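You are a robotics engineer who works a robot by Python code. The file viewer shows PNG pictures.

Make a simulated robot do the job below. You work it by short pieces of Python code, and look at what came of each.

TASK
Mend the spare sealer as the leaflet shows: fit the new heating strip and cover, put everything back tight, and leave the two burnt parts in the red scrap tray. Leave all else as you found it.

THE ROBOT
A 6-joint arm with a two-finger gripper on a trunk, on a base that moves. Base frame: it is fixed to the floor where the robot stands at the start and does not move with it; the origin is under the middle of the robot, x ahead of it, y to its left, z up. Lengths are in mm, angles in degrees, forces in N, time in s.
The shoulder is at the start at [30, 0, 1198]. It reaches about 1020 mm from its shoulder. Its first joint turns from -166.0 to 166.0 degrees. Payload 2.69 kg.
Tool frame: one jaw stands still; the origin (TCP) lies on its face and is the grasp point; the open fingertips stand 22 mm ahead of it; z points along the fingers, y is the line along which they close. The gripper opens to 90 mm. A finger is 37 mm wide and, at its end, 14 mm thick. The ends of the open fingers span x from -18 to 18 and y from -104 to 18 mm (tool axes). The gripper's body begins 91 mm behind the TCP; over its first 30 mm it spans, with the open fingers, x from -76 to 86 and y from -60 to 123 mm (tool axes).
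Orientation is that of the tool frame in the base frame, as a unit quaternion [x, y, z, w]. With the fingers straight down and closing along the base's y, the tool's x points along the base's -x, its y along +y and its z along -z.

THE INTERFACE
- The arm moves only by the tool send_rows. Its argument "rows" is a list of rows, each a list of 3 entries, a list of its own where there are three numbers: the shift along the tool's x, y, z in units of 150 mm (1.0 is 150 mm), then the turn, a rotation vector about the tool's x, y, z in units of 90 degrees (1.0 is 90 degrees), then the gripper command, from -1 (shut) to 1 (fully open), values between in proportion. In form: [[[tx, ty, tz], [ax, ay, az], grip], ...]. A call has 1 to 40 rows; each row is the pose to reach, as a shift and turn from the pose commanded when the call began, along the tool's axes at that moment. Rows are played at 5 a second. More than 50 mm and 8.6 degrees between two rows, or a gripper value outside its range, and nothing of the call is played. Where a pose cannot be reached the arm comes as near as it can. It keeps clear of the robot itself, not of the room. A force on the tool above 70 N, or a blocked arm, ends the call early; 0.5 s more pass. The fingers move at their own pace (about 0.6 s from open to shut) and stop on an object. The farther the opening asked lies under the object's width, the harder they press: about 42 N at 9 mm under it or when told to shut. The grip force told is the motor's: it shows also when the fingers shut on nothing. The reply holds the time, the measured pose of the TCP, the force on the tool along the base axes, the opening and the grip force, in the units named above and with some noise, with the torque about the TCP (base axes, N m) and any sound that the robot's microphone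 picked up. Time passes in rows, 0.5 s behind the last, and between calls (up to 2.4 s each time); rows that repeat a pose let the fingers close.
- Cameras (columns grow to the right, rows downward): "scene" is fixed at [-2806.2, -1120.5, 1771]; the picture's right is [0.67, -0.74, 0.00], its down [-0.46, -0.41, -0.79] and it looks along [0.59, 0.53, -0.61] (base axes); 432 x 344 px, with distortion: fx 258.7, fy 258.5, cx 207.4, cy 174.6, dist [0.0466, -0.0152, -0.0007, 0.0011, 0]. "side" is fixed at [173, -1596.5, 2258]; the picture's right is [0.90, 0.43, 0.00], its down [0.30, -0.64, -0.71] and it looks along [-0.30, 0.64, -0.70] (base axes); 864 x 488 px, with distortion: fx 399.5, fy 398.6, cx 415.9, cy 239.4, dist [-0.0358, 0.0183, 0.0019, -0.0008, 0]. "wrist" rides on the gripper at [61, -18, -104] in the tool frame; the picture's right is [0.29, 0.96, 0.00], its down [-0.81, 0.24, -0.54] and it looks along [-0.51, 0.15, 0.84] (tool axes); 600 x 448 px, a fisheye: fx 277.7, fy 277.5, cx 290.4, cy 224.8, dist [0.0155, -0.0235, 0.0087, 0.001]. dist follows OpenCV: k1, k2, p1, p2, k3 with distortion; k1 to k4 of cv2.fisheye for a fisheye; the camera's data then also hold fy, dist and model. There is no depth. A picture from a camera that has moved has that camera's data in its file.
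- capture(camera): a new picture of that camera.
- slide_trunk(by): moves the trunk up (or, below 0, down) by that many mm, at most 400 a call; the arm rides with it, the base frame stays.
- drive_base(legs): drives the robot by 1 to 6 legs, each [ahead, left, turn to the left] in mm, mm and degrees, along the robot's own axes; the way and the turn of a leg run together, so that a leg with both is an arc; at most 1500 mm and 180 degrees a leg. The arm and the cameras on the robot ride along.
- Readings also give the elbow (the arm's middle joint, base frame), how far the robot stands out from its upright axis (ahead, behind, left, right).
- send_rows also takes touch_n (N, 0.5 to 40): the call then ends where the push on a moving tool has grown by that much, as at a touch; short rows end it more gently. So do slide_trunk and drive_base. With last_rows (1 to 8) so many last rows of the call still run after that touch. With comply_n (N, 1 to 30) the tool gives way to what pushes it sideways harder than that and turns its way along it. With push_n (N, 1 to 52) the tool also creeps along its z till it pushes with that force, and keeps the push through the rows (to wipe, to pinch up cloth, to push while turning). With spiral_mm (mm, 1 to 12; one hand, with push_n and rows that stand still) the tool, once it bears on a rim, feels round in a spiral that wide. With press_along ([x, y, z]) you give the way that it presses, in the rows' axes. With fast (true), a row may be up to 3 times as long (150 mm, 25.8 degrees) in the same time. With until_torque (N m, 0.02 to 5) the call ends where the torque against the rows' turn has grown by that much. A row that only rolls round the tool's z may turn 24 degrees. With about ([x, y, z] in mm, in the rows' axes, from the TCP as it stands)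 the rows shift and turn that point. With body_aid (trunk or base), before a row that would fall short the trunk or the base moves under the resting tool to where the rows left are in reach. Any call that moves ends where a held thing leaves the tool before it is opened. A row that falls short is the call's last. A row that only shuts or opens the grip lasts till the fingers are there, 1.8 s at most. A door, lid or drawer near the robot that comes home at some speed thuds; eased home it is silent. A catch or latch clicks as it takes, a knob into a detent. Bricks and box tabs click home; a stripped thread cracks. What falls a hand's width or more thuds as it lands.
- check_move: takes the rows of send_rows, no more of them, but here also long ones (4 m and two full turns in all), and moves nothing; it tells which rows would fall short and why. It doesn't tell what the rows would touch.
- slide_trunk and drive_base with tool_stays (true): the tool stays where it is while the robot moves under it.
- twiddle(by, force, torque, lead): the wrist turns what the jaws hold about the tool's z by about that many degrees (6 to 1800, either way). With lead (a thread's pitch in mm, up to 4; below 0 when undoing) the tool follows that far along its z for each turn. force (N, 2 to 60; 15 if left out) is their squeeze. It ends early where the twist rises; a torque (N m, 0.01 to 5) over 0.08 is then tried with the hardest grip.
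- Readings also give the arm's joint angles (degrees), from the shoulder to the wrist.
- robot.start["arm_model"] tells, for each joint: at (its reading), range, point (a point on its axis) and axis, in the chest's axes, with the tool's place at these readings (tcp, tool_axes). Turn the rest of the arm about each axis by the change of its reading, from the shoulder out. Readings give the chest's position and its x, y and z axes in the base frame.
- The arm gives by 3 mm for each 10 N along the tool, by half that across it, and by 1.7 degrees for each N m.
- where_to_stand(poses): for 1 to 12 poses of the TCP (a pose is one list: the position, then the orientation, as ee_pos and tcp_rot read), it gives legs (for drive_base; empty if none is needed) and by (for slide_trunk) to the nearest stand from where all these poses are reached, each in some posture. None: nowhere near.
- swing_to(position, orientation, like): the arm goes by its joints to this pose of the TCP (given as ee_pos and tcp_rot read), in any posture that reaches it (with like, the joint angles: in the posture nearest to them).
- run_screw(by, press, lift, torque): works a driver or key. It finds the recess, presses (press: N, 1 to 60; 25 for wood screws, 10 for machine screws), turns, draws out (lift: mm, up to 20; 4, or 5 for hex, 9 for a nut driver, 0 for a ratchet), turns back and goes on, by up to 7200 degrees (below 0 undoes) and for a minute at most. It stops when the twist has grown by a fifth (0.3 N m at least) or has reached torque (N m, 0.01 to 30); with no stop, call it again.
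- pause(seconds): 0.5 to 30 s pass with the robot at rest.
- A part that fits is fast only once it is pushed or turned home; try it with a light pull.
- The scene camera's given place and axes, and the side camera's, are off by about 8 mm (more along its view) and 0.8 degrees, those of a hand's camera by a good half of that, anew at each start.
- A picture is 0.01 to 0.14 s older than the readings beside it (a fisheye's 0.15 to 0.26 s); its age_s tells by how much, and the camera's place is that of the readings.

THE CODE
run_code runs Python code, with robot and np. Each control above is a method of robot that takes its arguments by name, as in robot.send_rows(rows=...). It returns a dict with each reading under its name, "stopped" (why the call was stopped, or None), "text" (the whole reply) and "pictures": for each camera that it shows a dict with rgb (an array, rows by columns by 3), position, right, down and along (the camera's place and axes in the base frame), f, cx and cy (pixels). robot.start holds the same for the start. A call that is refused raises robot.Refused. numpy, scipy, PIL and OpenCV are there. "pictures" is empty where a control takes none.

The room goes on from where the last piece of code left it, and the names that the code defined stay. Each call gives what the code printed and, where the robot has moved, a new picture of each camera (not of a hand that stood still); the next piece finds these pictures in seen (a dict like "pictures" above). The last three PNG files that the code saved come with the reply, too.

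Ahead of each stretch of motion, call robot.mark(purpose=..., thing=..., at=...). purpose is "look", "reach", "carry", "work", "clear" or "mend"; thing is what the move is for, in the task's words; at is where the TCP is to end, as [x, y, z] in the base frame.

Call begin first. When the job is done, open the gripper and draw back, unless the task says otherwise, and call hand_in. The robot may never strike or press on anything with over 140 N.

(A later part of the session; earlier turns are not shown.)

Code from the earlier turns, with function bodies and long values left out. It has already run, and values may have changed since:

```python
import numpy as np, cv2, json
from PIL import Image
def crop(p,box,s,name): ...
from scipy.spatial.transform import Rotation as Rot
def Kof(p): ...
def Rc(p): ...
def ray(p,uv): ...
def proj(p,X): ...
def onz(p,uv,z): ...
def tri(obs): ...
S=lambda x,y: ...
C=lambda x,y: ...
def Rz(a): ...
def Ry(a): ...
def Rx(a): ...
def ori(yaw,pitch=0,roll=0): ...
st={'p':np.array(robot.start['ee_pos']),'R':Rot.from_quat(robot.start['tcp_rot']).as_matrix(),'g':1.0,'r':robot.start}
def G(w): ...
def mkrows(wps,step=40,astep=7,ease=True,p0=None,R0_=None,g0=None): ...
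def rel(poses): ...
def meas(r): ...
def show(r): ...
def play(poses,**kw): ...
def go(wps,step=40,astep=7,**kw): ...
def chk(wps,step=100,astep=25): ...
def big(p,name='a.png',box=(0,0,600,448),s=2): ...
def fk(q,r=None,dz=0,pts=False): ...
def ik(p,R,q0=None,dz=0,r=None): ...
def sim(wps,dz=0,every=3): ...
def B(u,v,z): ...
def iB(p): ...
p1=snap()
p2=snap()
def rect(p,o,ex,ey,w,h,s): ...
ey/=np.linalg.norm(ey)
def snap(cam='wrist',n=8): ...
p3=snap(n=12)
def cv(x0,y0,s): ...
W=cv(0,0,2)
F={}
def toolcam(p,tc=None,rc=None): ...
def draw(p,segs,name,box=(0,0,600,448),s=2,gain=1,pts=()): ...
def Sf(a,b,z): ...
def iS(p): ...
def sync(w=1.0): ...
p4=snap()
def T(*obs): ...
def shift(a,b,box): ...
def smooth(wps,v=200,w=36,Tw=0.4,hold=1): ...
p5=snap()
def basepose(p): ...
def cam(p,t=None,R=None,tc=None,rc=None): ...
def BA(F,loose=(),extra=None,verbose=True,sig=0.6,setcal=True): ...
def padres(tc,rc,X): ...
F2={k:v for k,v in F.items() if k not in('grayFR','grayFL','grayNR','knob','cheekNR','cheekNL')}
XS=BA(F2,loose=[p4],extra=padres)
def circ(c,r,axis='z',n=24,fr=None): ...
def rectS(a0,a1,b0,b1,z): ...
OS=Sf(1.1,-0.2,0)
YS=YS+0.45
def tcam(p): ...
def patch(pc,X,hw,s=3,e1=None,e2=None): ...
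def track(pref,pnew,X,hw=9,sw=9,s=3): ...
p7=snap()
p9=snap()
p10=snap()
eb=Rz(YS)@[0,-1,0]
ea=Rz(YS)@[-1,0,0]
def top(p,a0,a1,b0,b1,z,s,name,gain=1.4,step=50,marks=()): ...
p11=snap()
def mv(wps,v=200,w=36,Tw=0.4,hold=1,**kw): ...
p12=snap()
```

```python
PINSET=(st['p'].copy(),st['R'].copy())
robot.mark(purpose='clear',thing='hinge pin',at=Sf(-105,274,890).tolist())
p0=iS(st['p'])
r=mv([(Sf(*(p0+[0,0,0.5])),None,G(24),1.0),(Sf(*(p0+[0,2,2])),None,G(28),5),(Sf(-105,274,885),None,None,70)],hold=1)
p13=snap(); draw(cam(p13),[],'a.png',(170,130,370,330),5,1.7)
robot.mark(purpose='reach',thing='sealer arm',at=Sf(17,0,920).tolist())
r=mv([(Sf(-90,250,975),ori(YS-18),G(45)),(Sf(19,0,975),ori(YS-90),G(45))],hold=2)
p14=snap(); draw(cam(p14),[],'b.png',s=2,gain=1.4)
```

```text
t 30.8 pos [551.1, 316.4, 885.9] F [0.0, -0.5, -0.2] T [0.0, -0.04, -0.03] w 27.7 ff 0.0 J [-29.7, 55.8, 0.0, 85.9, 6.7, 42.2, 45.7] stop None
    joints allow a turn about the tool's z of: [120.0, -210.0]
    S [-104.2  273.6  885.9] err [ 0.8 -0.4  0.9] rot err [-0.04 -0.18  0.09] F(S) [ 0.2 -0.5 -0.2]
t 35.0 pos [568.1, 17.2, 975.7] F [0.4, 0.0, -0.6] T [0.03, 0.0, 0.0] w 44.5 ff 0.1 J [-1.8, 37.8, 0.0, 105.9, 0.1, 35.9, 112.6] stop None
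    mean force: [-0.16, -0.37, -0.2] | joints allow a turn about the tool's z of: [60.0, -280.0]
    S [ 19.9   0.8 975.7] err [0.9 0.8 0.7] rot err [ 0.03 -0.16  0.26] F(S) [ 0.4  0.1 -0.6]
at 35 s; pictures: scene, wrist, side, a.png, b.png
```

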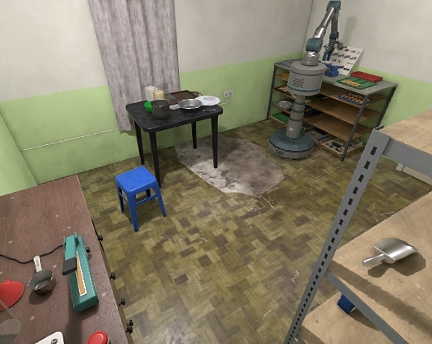

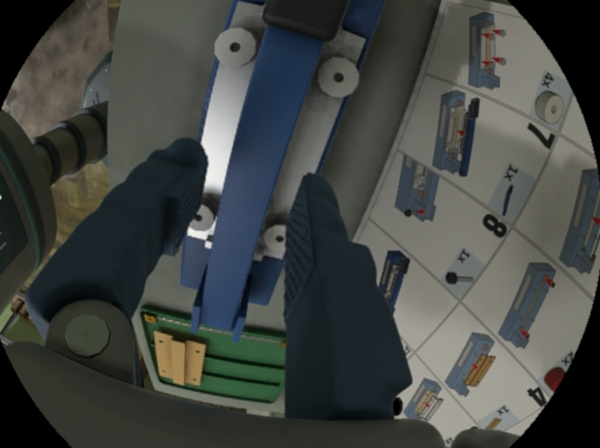

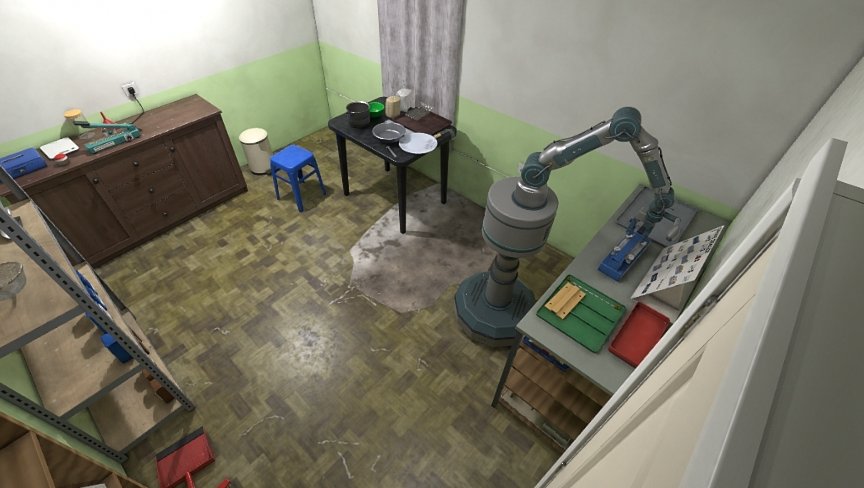

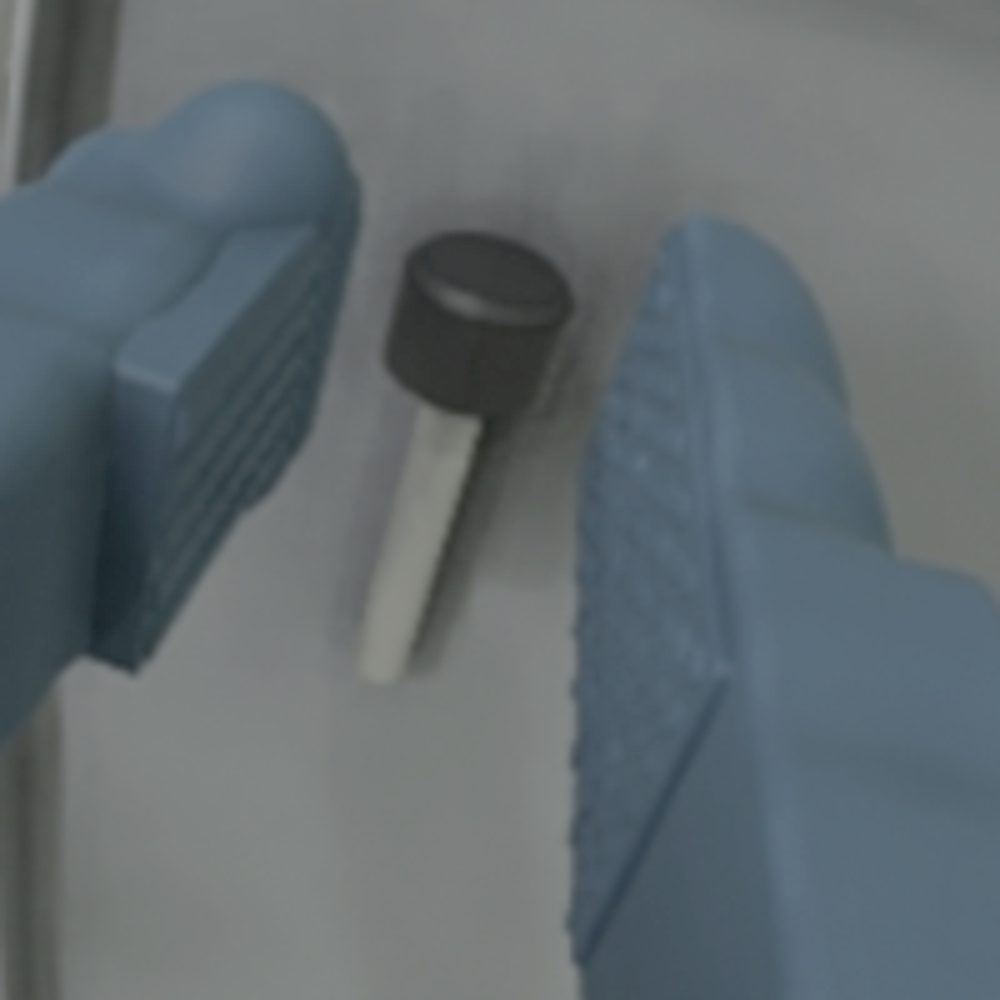

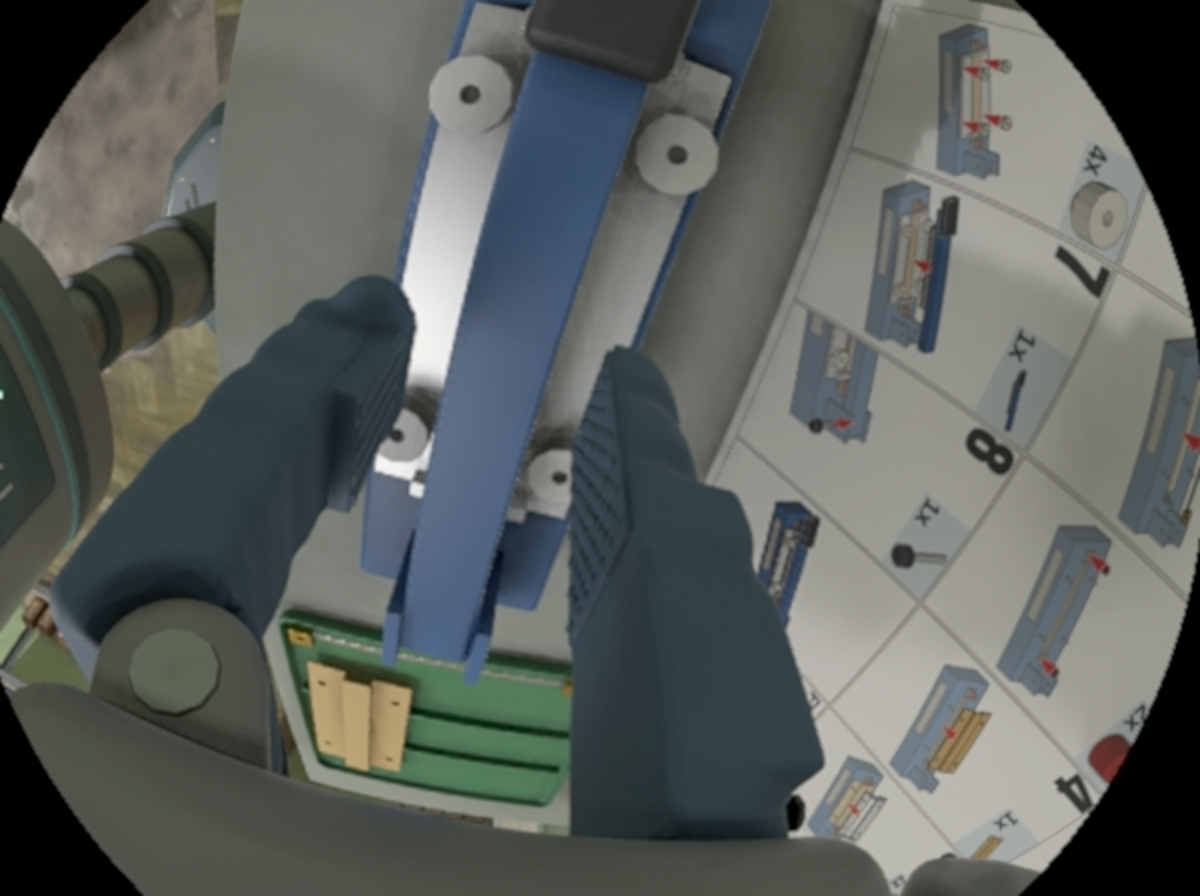

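```python
def blob(p,uv,r=5,dark=True):
    g=cv2.cvtColor(p['rgb'],cv2.COLOR_RGB2GRAY).astype(np.float32); uv=np.array(uv,float)
    for it in range(4):
        xs,ys=np.meshgrid(np.arange(-r,r+.01,.25),np.arange(-r,r+.01,.25)); m=xs**2+ys**2<=r*r
        v=cv2.remap(g,(xs+uv[0]).astype(np.float32),(ys+uv[1]).astype(np.float32),cv2.INTER_CUBIC)
        if not dark: v=-v
        ring=np.median(v[m&(xs**2+ys**2>(r-1)**2)]); lo=v[m].min(); wgt=np.clip((ring-v)/(ring-lo+1e-6)-0.25,0,0.3)*m
        uv=uv+[(wgt*xs).sum()/wgt.sum(),(wgt*ys).sum()/wgt.sum()]
    return uv
N={'nNR':[],'nNL':[],'nFR':[],'nFL':[]}
for k in N:
    for p,uv in F[k]:
        if p is not p4: N[k].append((p,blob(p,uv,4 if p is p1 else 6)))
for k,uv in dict(nNL=(470,94),nFL=(677,154),nNR=(397,436),nFR=(559,478)).items(): N[k].append((p14,blob(p14,W(*uv),7 if 'L' in k else 5)))
F3={k:[o for o in v if o[0] is not p4] for k,v in F2.items()}; F3.update(N)
for k in ('stripN','covNL','covFL'):
    for p in (p7,p9,p10):
        uv,off,sc=track(p5,p,XS[k]); F3[k].append((p,blob(p,uv,4)))
F3['stripN'].append((p14,blob(p14,W(302,637),3)))
for k,uv in dict(covNL=(325,681),covFL=(392,704),covNR=(326,750),covFR=(388,765)).items():
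    print(k,proj(cam(p14),XS[k])*2+.5)
for k,v in N.items(): print(k,proj(cam(p14),XS[k])-v[-1][1])
XS3=BA(F3,extra=padres,setcal=False)
draw(cam(p14),[],'a.png',(130,280,300,420),7,1.3)
```

```text
covNL [326.23 684.69]
covFL [400.34 704.48]
covNR [333.2  742.92]
covFR [393.95 759.77]
nNR [6.3  2.09]
nNL [ 5.81 -0.85]
nFR [5.3  1.22]
nFL [7.15 0.48]
mount [ 1.78 -2.8  -4.52 -0.23 -0.85 -0.59] +- [0.97 0.78 3.03 0.16 0.22 0.11] cost 87.0 dof 91
pic 0 [-0.26 -1.61 -0.11 -0.04  0.01 -0.04]
pic 1 [-0.37  0.99 -0.01 -0.01 -0.02 -0.05]
pic 2 [-0.85  0.06  0.33  0.01  0.05 -0.09]
pic 3 [ 0.86 -0.66  1.02 -0.09  0.05  0.1 ]
pic 4 [-0.75 -0.01 -0.39  0.    0.03 -0.01]
pic 5 [ 0.14  0.59 -0.53  0.05 -0.02 -0.01]
pic 6 [ 0.83 -0.15  0.1  -0.02 -0.02  0.06]
pic 7 [ 0.65  0.12 -0.1   0.01 -0.02  0.04]
pic 8 [-0.18  0.28 -0.17  0.02  0.02  0.02]
nNR [-37.2 -65.4 904.9] [3.4 3.2 3.8 5.5]
nNL [-36.1  64.  905. ] [2.3 4.3 4.5 1. ]
nFR [ 31.4 -64.8 904.1] [6.1 2.8 3.  4.6]
nFL [ 31.   64.7 903.3] [6.3 3.6 2.5 4. ]
cheekFR [  22.  -173.6  934.2] [2.5 2.2 2.5]
cheekFL [  21.2 -132.1  934.3] [2.4 2.5 3.3]
bodyFR [  48.3 -176.2  878.1] [2.4 0.8 2. ]
bodyFL [ 47.  137.7 878.1] [3.2 2. ]
bodyNL [-52.4 137.6 875.7] [2.3 2.4 3.1 3.8]
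handleF [ 14.4 154.7 937.4] [2.7 4.1 3.5 3.8]
handleN [-19.7 156.  935.2] [2.5 3.5 4.4 4.2]
frameFR [ 42.8 -97.  887.6] [1.9 2.3]
frameFL [ 42.3  99.8 885.9] [3.5 1.5]
leafBR [ 136.3 -226.7  828.9] [2.  1.7 2.  2.3]
leafBL [108.8 190.7 830.5] [2.6 3.2 1.7 2.6]
stripF [ 115.4 -312.1  840.2] [1.7 2.1]
bodyNR [ -51.6 -176.2  876.4] [2.1 0.9]
bodyNRb [ -51.2 -176.6  828.3] [1.5 0.7]
frameNR [-46.1 -95.8 883.5] [2.3 2.7]
rib1F [ 31.9 458.3 829.9] [1.7 2.5]
rib1N [-68.4 445.6 831. ] [2.  2.1]
rib2F [ 25.5 534.1 831.8] [1.8 2.3]
rib2N [-72.  524.8 831.2] [1.5 2.3]
stripN [-111.9 -332.1  833.3] [1.4 2.3 1.3 3.  2.7 6.9]
covNL [ -93.9 -387.3  838. ] [1.3 2.3 1.7 3.5 3.1]
covFL [ -25.8 -388.1  838. ] [0.6 2.4 1.9 4.  3.6]
covFR [ -26.8 -517.4  841.3] [2.2 3.2]
covNR [ -93.3 -517.   839.7] [1.9 2.9]
at 35 s; pictures: a.png
```

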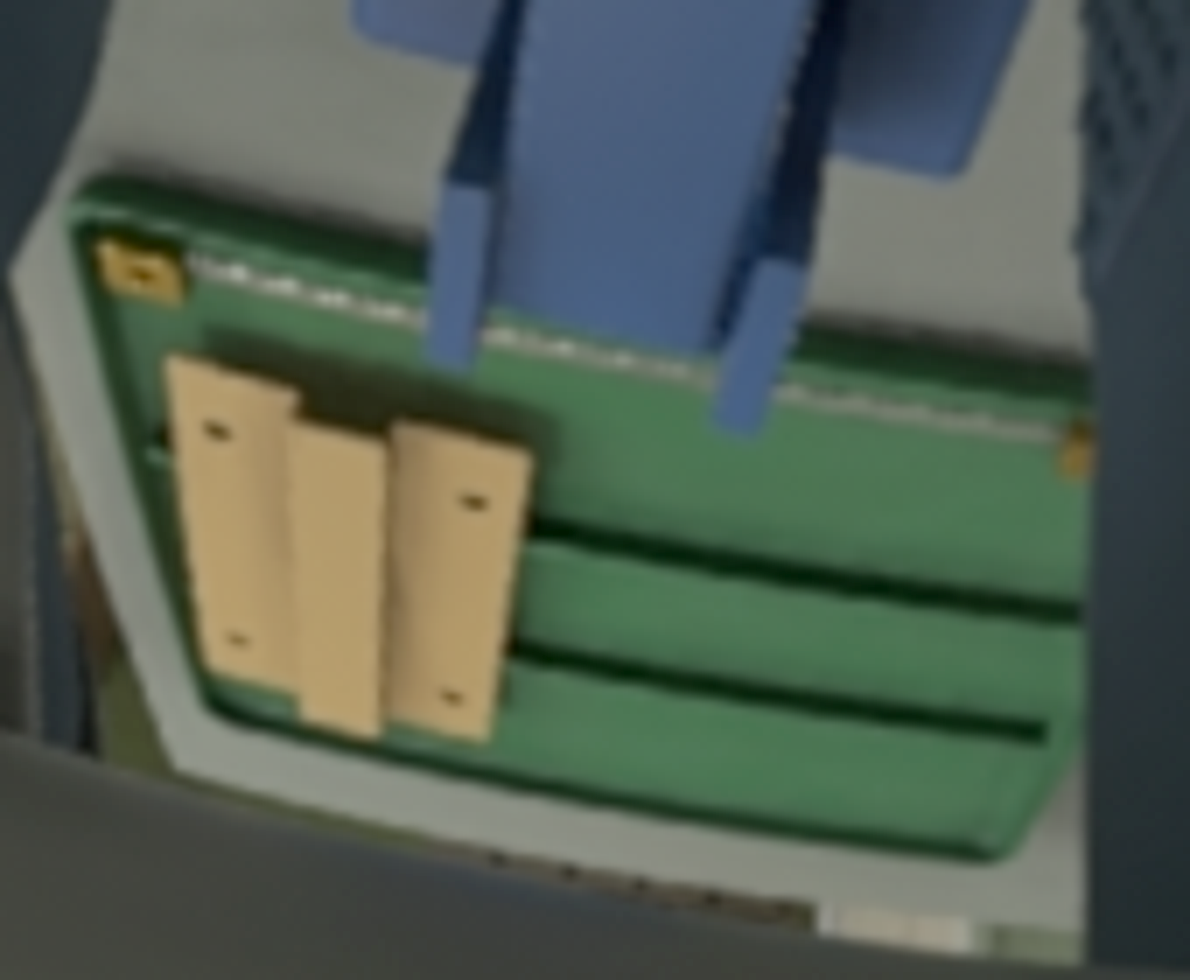

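```python
Aq=cv(130,280,7)
for k,uv in dict(covNL=(217,430),covFL=(474,501),covNR=(236,639),covFR=(452,696)).items(): F3[k].append((p14,blob(p14,Aq(*uv),2.5)))
# leaflet grid crossings, tracked in the leaflet's plane
lx=XS['leafBR']-XS['leafBL'];lx[2]=0;lx/=np.linalg.norm(lx); ly=np.array(ey)
def trackL(pref,pnew,X,hw=16,sw=12,s=2):
    a=cv2.cvtColor(patch(cam(pref),X,hw,s,lx,ly),cv2.COLOR_RGB2GRAY);b=cv2.cvtColor(patch(cam(pnew),X,hw+sw,s,lx,ly),cv2.COLOR_RGB2GRAY)
    m=cv2.matchTemplate(b.astype(np.float32),a.astype(np.float32),cv2.TM_CCOEFF_NORMED);_,sc,_,(i,j)=cv2.minMaxLoc(m)
    if not(0<i<m.shape[1]-1 and 0<j<m.shape[0]-1): return None,0
    dx=(m[j,i-1]-m[j,i+1])/(2*(m[j,i-1]-2*m[j,i]+m[j,i+1]));dy=(m[j-1,i]-m[j+1,i])/(2*(m[j-1,i]-2*m[j,i]+m[j+1,i]))
    return proj(cam(pnew),X+lx*((i+dx)/s-sw)+ly*((j+dy)/s-sw)),sc
ln=np.cross(lx,ly)
def onL(p,uv):
    c=cam(p);d=ray(c,uv);return c['position']+d*((XS['leafBL']-c['position'])@ln)/(d@ln)
LP={}
for nm,(p,uv) in dict(l7=(p14,(1080,268)),l8=(p14,(990,450)),lpin=(p14,(915,556)),lk=(p14,(828,424)),l6=(p14,(985,68)),lh=(p14,(945,215)),l9=(p14,(803,525)),l3=(p14,(1095,565)),l3b=(p14,(1048,667)),lnut=(p14,(1100,215)),lfa=(p2,(462,308)),lfb=(p2,(370,283)),lfr=(p2,(420,420)),l9b=(p2,(508,350))).items():
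    X=onL(p,W(*uv)); obs=[(p,np.array(W(*uv)))]
    for q in (p1,p2,p3,p5,p7,p9,p10,p14):
        if q is p: continue
        u,sc=trackL(p,q,X)
        if sc>0.9: obs.append((q,u))
    print(nm,len(obs),end='; ')
    if len(obs)>1: LP[nm]=obs
F3.update(LP)
XS=BA(F3,extra=padres,sig=0.5)
```

```text
l7 3; l8 3; lpin 3; lk 4; l6 7; lh 5; l9 3; l3 3; l3b 3; lnut 2; lfa 6; lfb 6; lfr 2; l9b 6; mount [ 0.72 -2.53 -2.98 -0.14 -0.34 -0.53] +- [0.73 0.67 2.61 0.12 0.1  0.09] cost 120.5 dof 169
pic 0 [-0.24 -1.8  -0.18 -0.01  0.01  0.01]
pic 1 [-0.37  0.91 -0.42 -0.06 -0.05 -0.05]
pic 2 [-1.22 -0.14  0.39  0.02  0.07 -0.05]
pic 3 [ 0.69 -0.76  1.01 -0.01  0.01  0.06]
pic 4 [-0.11  0.29 -1.03  0.05  0.02  0.  ]
pic 5 [ 0.    0.77 -0.53  0.03  0.02 -0.01]
pic 6 [ 0.68 -0.16  0.56 -0.03 -0.06  0.02]
pic 7 [ 0.48  0.05  0.28 -0.03 -0.04  0.02]
pic 8 [-0.06  0.32 -0.08  0.02  0.01  0.02]
nNR [-37.6 -65.1 901.8] [0.9 2.7 1.3 1.2]
nNL [-36.5  64.6 901.8] [4.6 0.5 0.5 0.1]
nFR [ 31.2 -64.7 900.9] [4.8 0.3 0.3 0.4]
nFL [ 31.1  65.2 900.1] [5.5 0.4 0.3 0.5]
cheekFR [  21.7 -174.   931.4] [0.5 0.5 0.3]
cheekFL [  21.  -132.3  931.4] [0.5 0.3 0.5]
bodyFR [  47.7 -176.7  874.9] [0.2 0.3 0.3]
bodyFL [ 46.8 138.5 874.3] [0.2 0.2]
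bodyNL [-53.1 138.5 872.6] [0.4 0.6 0.  0.4]
handleF [ 14.6 155.7 933.9] [0.5 0.2 0.2 0.3]
handleN [-19.7 157.  932. ] [0.9 0.4 0.1 0.8]
frameFR [ 42.4 -97.2 884.3] [0.2 0.2]
frameFL [ 42.1 100.4 882.3] [0.2 0.1]
leafBR [ 135.4 -227.4  825. ] [0.5 0.2 0.2 0.3]
leafBL [108.5 191.6 825.6] [0.7 0.4 0.5 0.5]
stripF [ 115.  -314.2  835.5] [0.  0.1]
bodyNR [ -52.5 -176.6  874.3] [0.2 0.1]
bodyNRb [ -52.6 -177.   826.2] [0.1 0. ]
frameNR [-46.9 -96.1 881.1] [0.1 0.1]
rib1F [ 31.5 462.  824.5] [0. 0.]
rib1N [-69.5 448.9 826.8] [0.6 0.3]
rib2F [ 25.2 538.8 826.2] [0.2 0.1]
rib2N [-73.  529.  826.7] [0. 0.]
stripN [-113.  -332.5  831.8] [0.4 0.2 0.2 0.2 0.2 4.3]
covNL [ -95.1 -387.5  836.8] [0.1 0.1 0.1 0.1 0.1 0.5]
covFL [ -27.1 -388.3  836.4] [0.1 0.2 0.1 0.1 0.1 0.5]
covFR [ -27.9 -518.4  837.6] [0.2 0.4 0.1]
covNR [ -94.9 -518.   837.2] [0.3 0.2 0.3]
l7 [177.7  99.2 933.8] [0.1 0.1 0. ]
l8 [182.7  18.7 934. ] [0. 0. 0.]
lpin [185.  -39.2 932.4] [0.1 0.  0.1]
lk [148.2 -18.9 871.6] [0.1 0.2 0.2 0.1]
l6 [141.6 161.6 877.3] [0.2 0.3 0.1 0.1 0.1 0.  0.1]
lh [147.4  91.5 880.5] [0.1 0.3 0.  0.1 0.2]
l9 [158.7 -69.5 883.8] [0.1 0.2 0.1]
l3 [215.3  12.8 988.9] [0.1 0.  0.1]
l3b [ 223.9  -30.6 1000.9] [0.1 0.2 0.1]
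lnut [176.5 121.8 933.8] [0. 0.]
lfa [ 162.4 -151.5  882.1] [0.2 0.2 0.3 0.1 0.1 0.1]
lfb [ 164.2 -204.1  880.9] [0.2 0.4 0.3 0.1 0.1 0.2]
lfr [ 193.5 -152.7  939.2] [0.1 0.1]
l9b [ 169.  -121.6  896.8] [0.1 0.1 0.2 0.2 0.1 0.1]
at 35 s; pictures: none, as the robot has not moved
```

```python
for k in F3:
    if k in XS: F3[k]=[(p,uv) for p,uv in F3[k] if np.linalg.norm(proj(cam(p),XS[k])-uv)<2]
XS=BA(F3,extra=padres,sig=0.4,verbose=False)
NUT=['nNR','nNL','nFR','nFL']; NOM=np.array([[-34,-65],[-34,65],[34,-65],[34,65.]])
def refit(Xs):
    global OS,YS
    A=np.array([iS(x)[:2] for x in Xs]); c=A.mean(0); A0=A-c
    th=np.degrees(np.arctan2((NOM[:,0]*A0[:,1]-NOM[:,1]*A0[:,0]).sum(),(NOM*A0).sum()))
    print('shift',c,'turn',round(th,2)); OS=Sf(c[0],c[1],0); YS+=th
refit([XS[k] for k in NUT])
for k in NUT+['cheekFR','cheekFL','handleF','handleN']: print(k,iS(XS[k]).round(1))
t,R=p14['fit'];print(iS(t),iS(st['p']),YS)
sg=[rectS(-15,15,-168,90,927),rectS(-23.5,-16.5,-174,-132,931),rectS(16.5,23.5,-174,-132,931)]+[circ((a,b,901),13) for a,b in NOM]
draw(cam(p14),sg,'a.png',(150,0,400,360),3,1.3)
draw(cam(p5),sg,'b.png',(190,160,560,340),3.5,1.5)
```

```text
mount [ 0.8  -2.67 -2.75 -0.21 -0.28 -0.54] +- [0.71 0.65 2.55 0.11 0.09 0.09] cost 43.9 dof 159
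shift [-2.82  0.49] turn -0.04
nNR [-34.1 -64.5 900.9]
nNL [-33.8  64.5 900.8]
nFR [ 34.1 -64.9 900.5]
nFL [ 33.8  64.9 900.3]
cheekFR [  24.4 -174.3  931.3]
cheekFL [  23.5 -132.7  931.3]
handleF [ 17.  155.3 934. ]
handleN [-17.3 156.5 932.2]
[ 23.72  -0.09 975.78] [ 21.82  -0.47 975.  ] -21.241940036408035
at 35 s; pictures: a.png, b.png
```

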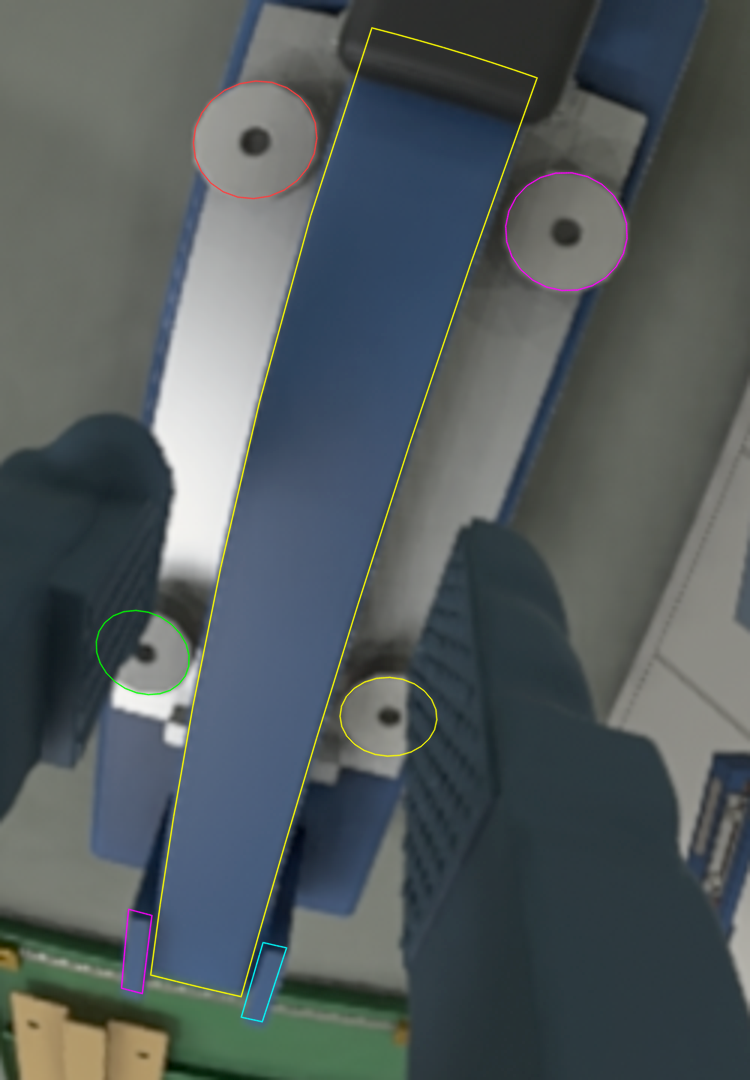

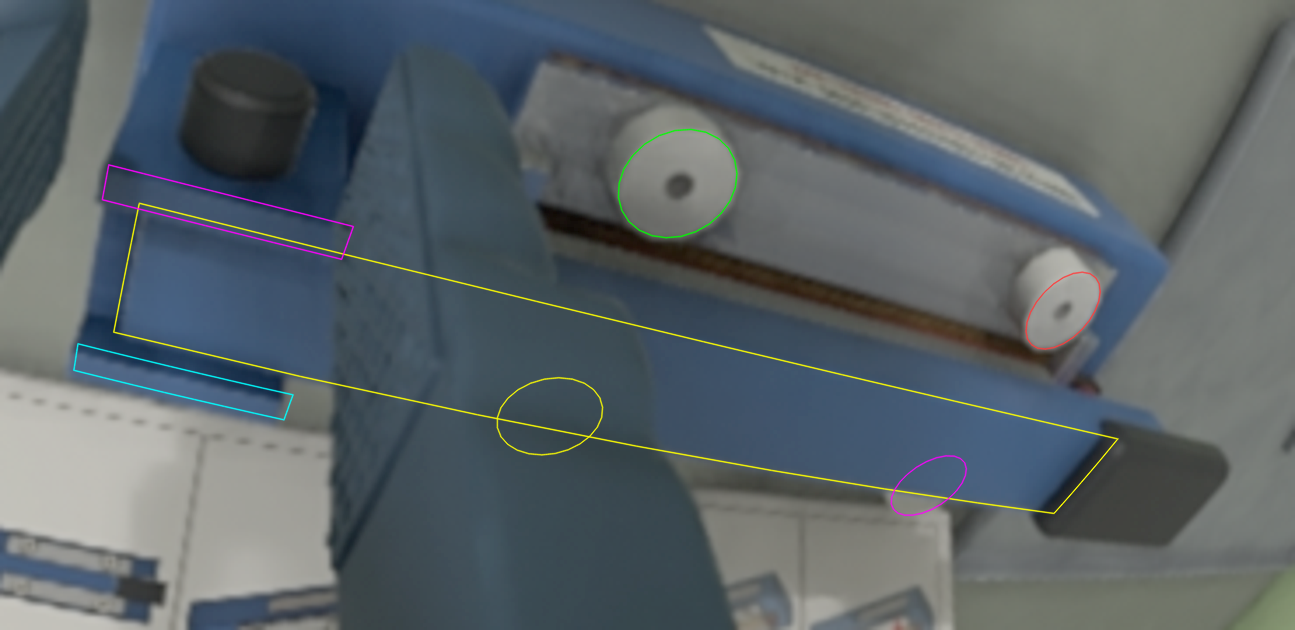

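```python
st['p']=Sf(23.2,0,975.6)
r=mv([(Sf(18.5,-3,945),None,G(42)),(Sf(17.5,-3,921),None,None,50),(Sf(15.3,-3,921),None,G(34),8),(None,None,G(20))],v=90,hold=3)
p15=snap(); draw(cam(p15),sg,'a.png',(120,0,400,400),2.5,1.3)
```

```text
t 37.9 pos [558.4, 16.9, 920.2] F [1.4, -1.1, 0.7] T [-0.04, -0.04, 0.0] w 30.9 ff 41.9 J [-1.8, 43.1, 0.0, 107.4, 0.1, 29.3, 112.7] stop None
    mean force: [1.4, -0.03, 0.91] | joints allow a turn about the tool's z of: [60.0, -280.0]
    S [ 13.8  -3.5 920.2] err [-1.5 -0.5 -0.8] rot err [0.16 0.03 0.17] F(S) [ 1.7 -0.5  0.7]
at 38 s; pictures: scene, wrist, side, a.png
```

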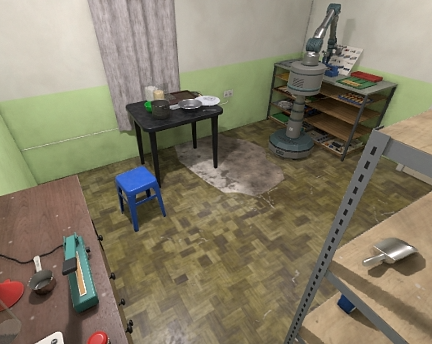

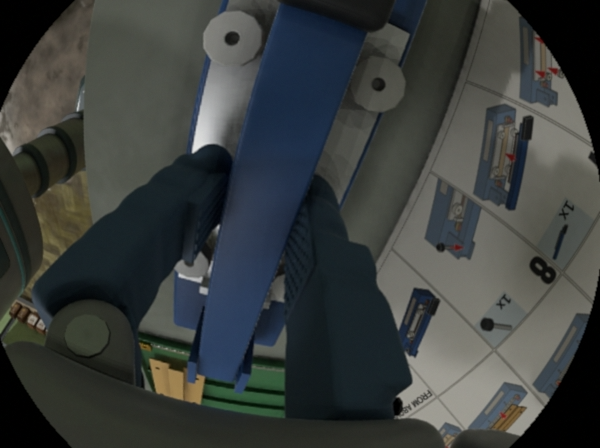

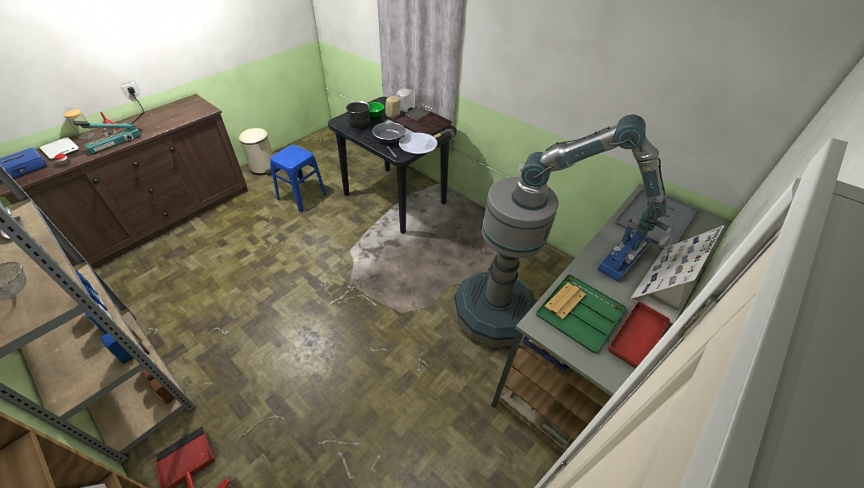

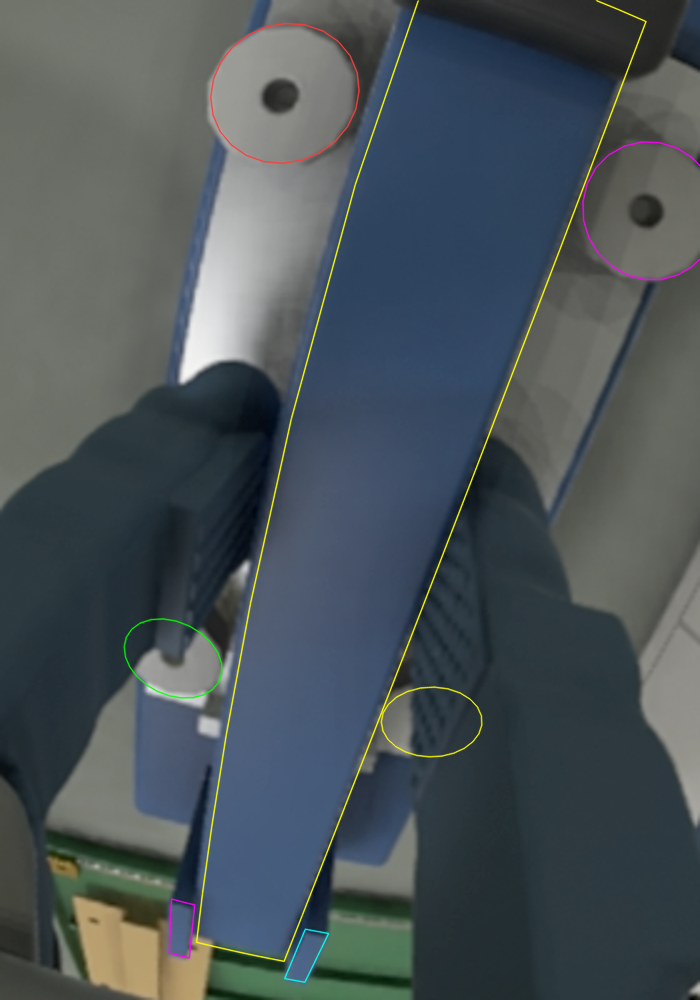

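```python
ARMHOME=(st['p'].copy(),st['R'].copy(),p15)
robot.mark(purpose='carry',thing='sealer arm',at=Sf(-97,-3,850).tolist())
r=mv([(Sf(15.3,-3,955),None,None)],v=25,hold=2,touch_n=14)
p16=snap(); draw(cam(p16),[],'a.png',(120,0,400,420),2.5,1.3)
```

```text
t 40.3 pos [558.7, 17.2, 954.7] F [0.5, 0.6, -2.9] T [-0.07, -0.05, 0.01] w 30.9 ff 41.7 J [-1.8, 39.2, 0.0, 107.8, -0.1, 32.7, 113.4] stop None
    mean force: [-0.16, -0.11, -2.78] | joints allow a turn about the tool's z of: [60.0, -280.0]
    S [ 13.9  -3.1 954.7] err [-1.4 -0.1 -0.3] rot err [-0.06 -0.09 -0.15] F(S) [ 0.2  0.7 -2.9]
at 40 s; pictures: scene, wrist, side, a.png
```

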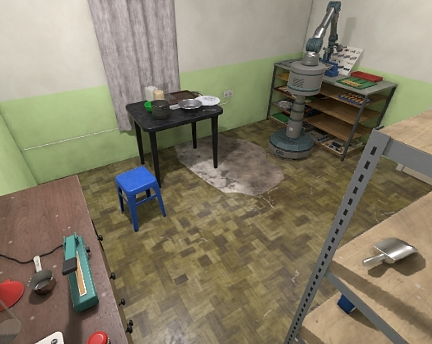

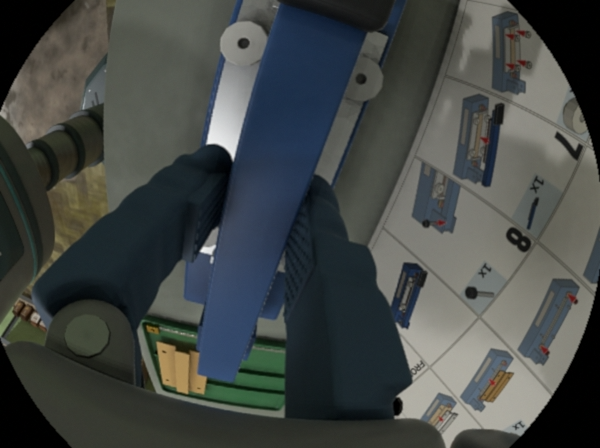

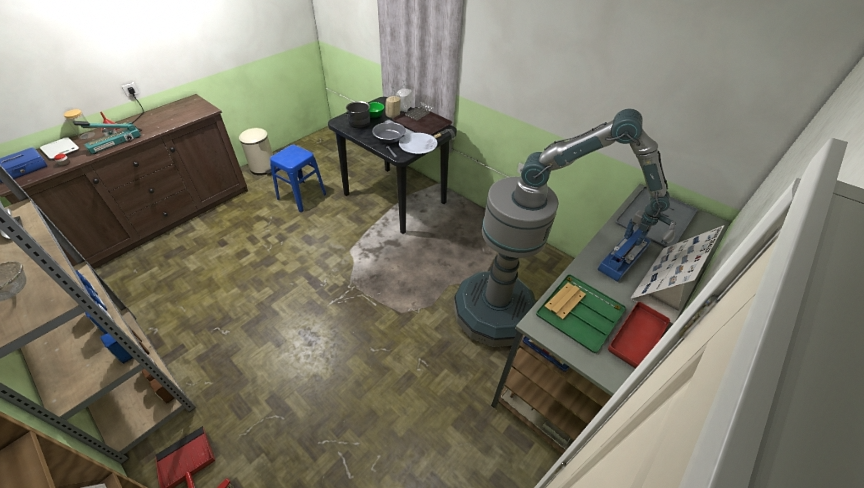

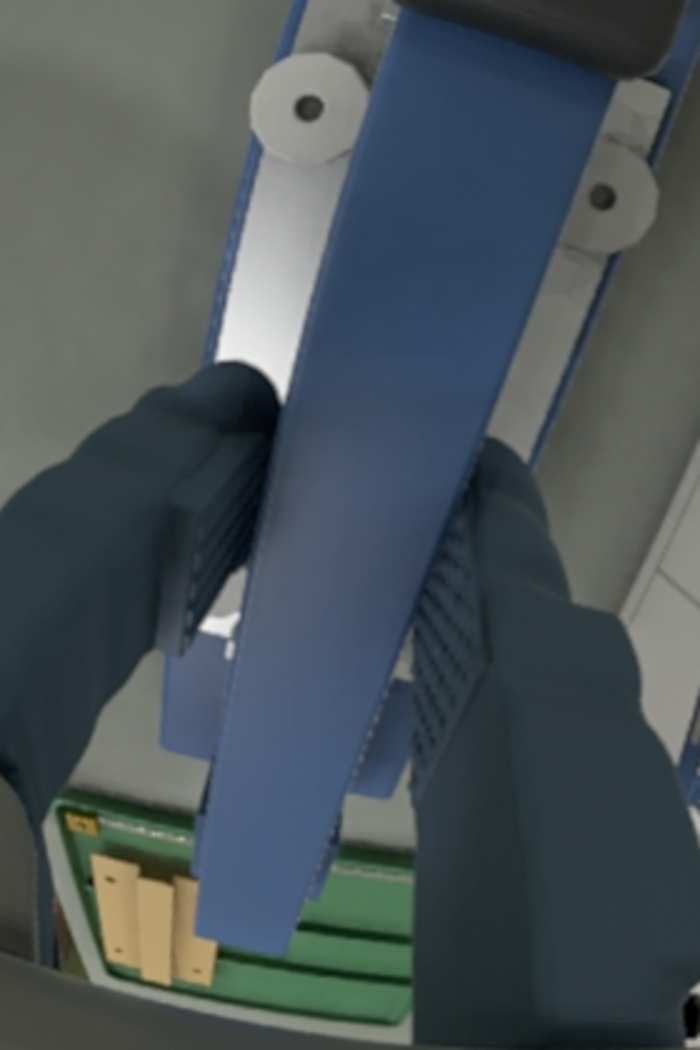

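```python
st['p']=st['p']+Rz(YS)@[-1.2,0,-0.4]
r=mv([(Sf(10,-3,967),None,None,80),(Sf(-88,-3,962),None,None),(Sf(-97,-3,930),None,None),(Sf(-97,-3,868),None,None,110)],v=150,hold=1)
p17=snap(); draw(cam(p17),[],'a.png',s=2,gain=1.3)
r=mv([(Sf(-97,-3,838),None,None)],v=14,touch_n=5,hold=1)
p18=snap(); draw(cam(p18),[],'b.png',s=2,gain=1.3)
```

```text
t 43.1 pos [454.7, 57.7, 867.2] F [-0.4, 0.1, -3.5] T [-0.07, 0.02, 0.0] w 30.9 ff 41.6 J [-7.8, 43.5, 0.0, 124.5, -0.5, 11.8, 119.6] stop None
    joints allow a turn about the tool's z of: [50.0, -290.0]
    S [-97.7  -3.  867.2] err [-0.7 -0.  -0.8] rot err [ 0.03 -0.16 -0.15] F(S) [-0.4 -0.1 -3.5]
t 45.1 pos [455.7, 58.8, 854.6] F [-0.1, 0.6, -2.8] T [-0.01, -0.03, -0.03] w 30.9 ff 41.9 J [-7.8, 45.3, 0.0, 123.9, -0.1, 10.5, 119.3] stop stopped in row 8: the force on the tool changed by as much as was asked; the commanded pose now lies on the row's line, as far along as the tool got
    joints allow a turn about the tool's z of: [50.0, -290.0] | stopped in row 8: the force on the tool changed by as much as was asked; the commanded pose now lies on the row's line, as far along as the tool got
    S [-97.1  -1.6 854.6] err [-0.1  1.4 16.6] rot err [ 0.03 -0.16 -0.15] F(S) [-0.3  0.5 -2.8]
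at 45 s; pictures: scene, wrist, side, a.png, b.png
```

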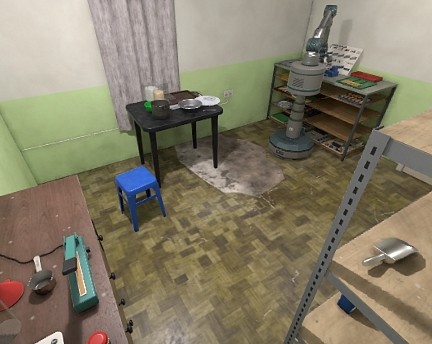

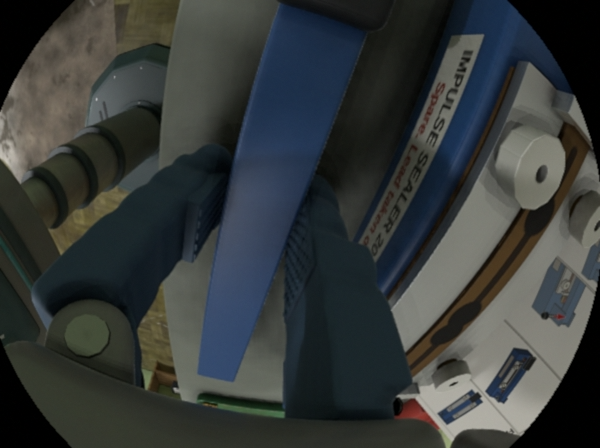

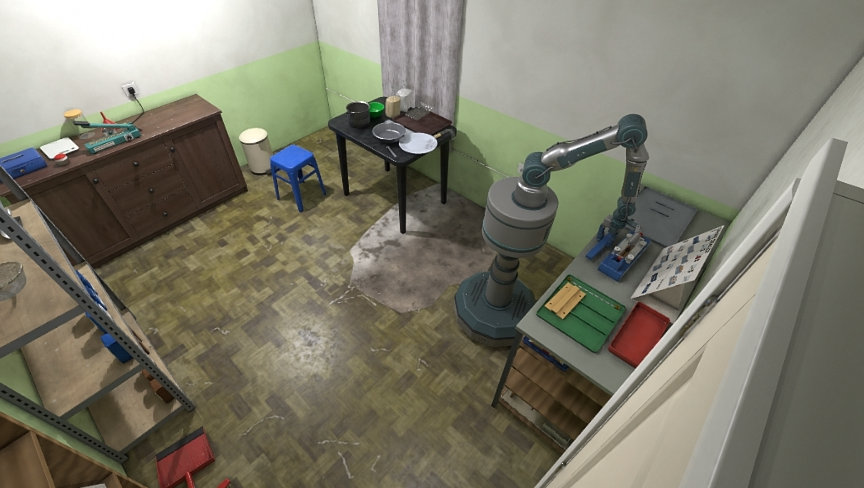

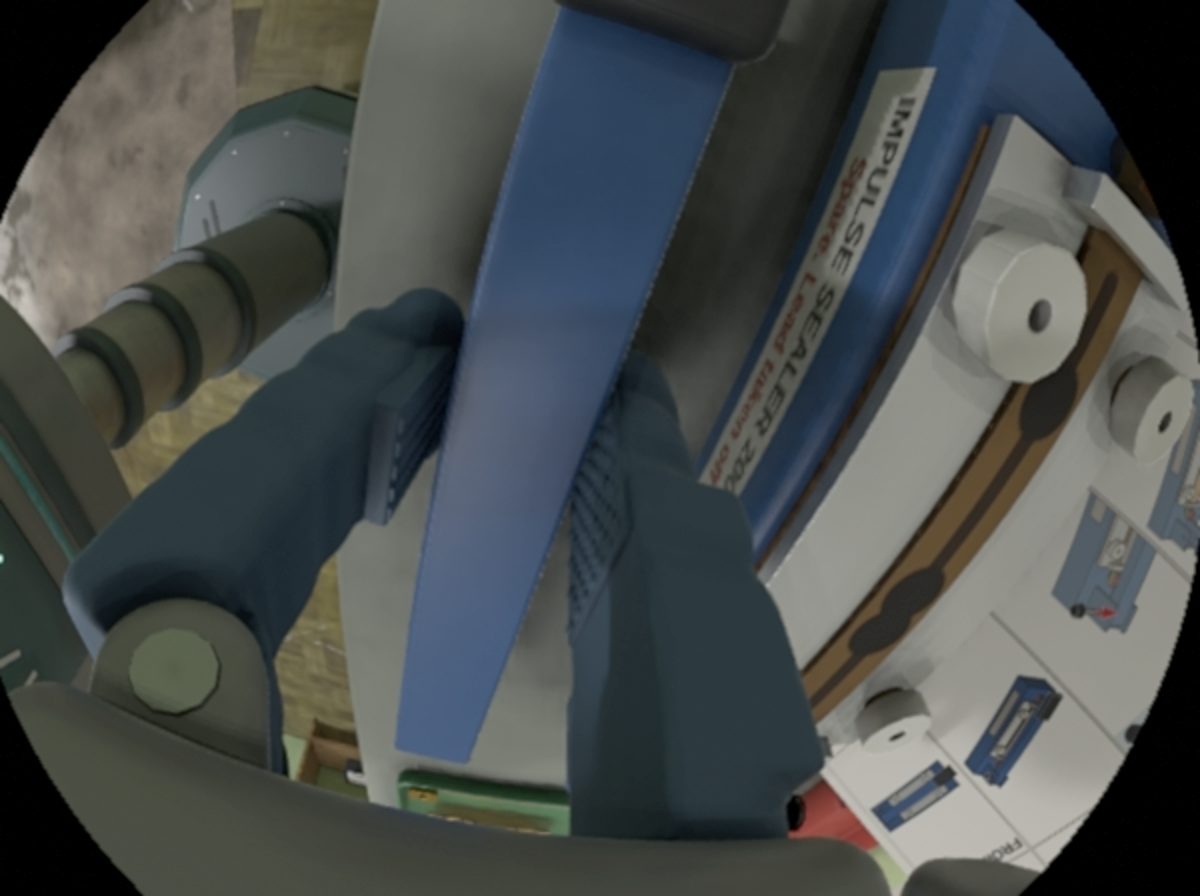

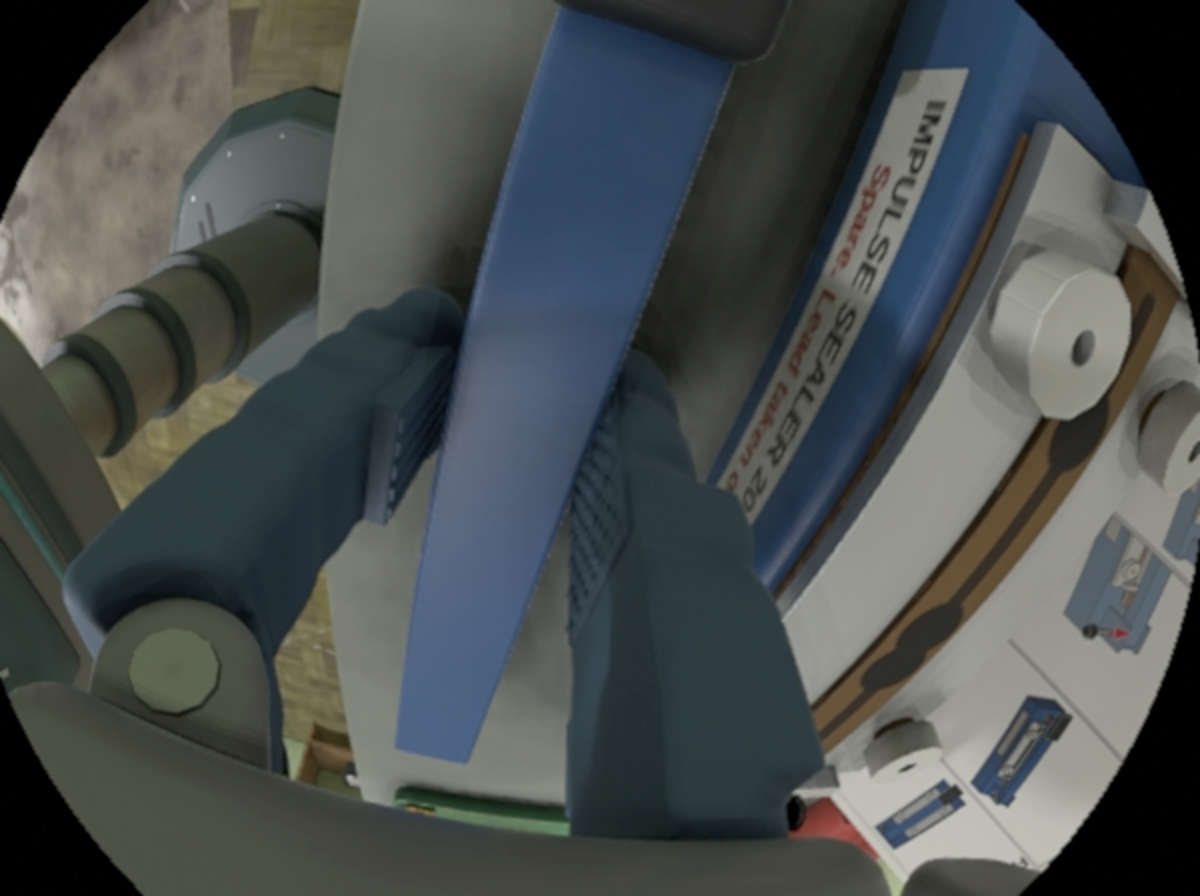

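```python
p0=iS(st['p']); ARMSET=(Sf(*(p0+[0,0,-0.7])),st['R'].copy())
robot.mark(purpose='clear',thing='sealer arm',at=Sf(-94,-3,920).tolist())
r=mv([(Sf(*(p0+[0,0,-0.7])),None,None,3),(Sf(*(p0+[0,0,-0.8])),None,G(36),0.3),(Sf(*(p0+[3,0,2])),None,G(40),12),(Sf(-94,-3,925),None,None,130)],hold=0,Tw=0.3)
robot.mark(purpose='reach',thing='thumb nut',at=Sf(-19,65,912).tolist())
r=mv([(Sf(-70,15,958),None,None),(Sf(-17,55,960),ori(YS-90),G(38))],hold=2)
p19=snap(); draw(cam(p19),[],'a.png',s=2,gain=1.3)
```

```text
t 47.3 pos [459.0, 58.1, 926.5] F [-0.3, 0.6, -0.2] T [-0.01, -0.03, 0.0] w 40.1 ff 0.0 J [-7.7, 35.4, 0.0, 125.2, -0.3, 19.0, 119.4] stop None
    joints allow a turn about the tool's z of: [50.0, -290.0]
    S [-93.8  -1.1 926.5] err [0.2 1.9 1.5] rot err [ 0.12 -0.22 -0.15] F(S) [-0.5  0.5 -0.2]
t 48.8 pos [551.3, 83.1, 960.0] F [-0.2, -0.1, 0.1] T [-0.01, 0.01, -0.01] w 38.1 ff 0.0 J [-9.2, 38.6, 0.0, 107.8, -0.3, 33.4, 120.8] stop None
    mean force: [0.45, 0.5, 0.05] | joints allow a turn about the tool's z of: [50.0, -290.0]
    S [-16.8  55.6 960. ] err [0.2 0.6 0. ] rot err [ 0.    0.   -0.11] F(S) [-0.2 -0.2  0.1]
at 49 s; pictures: scene, wrist, side, a.png
```

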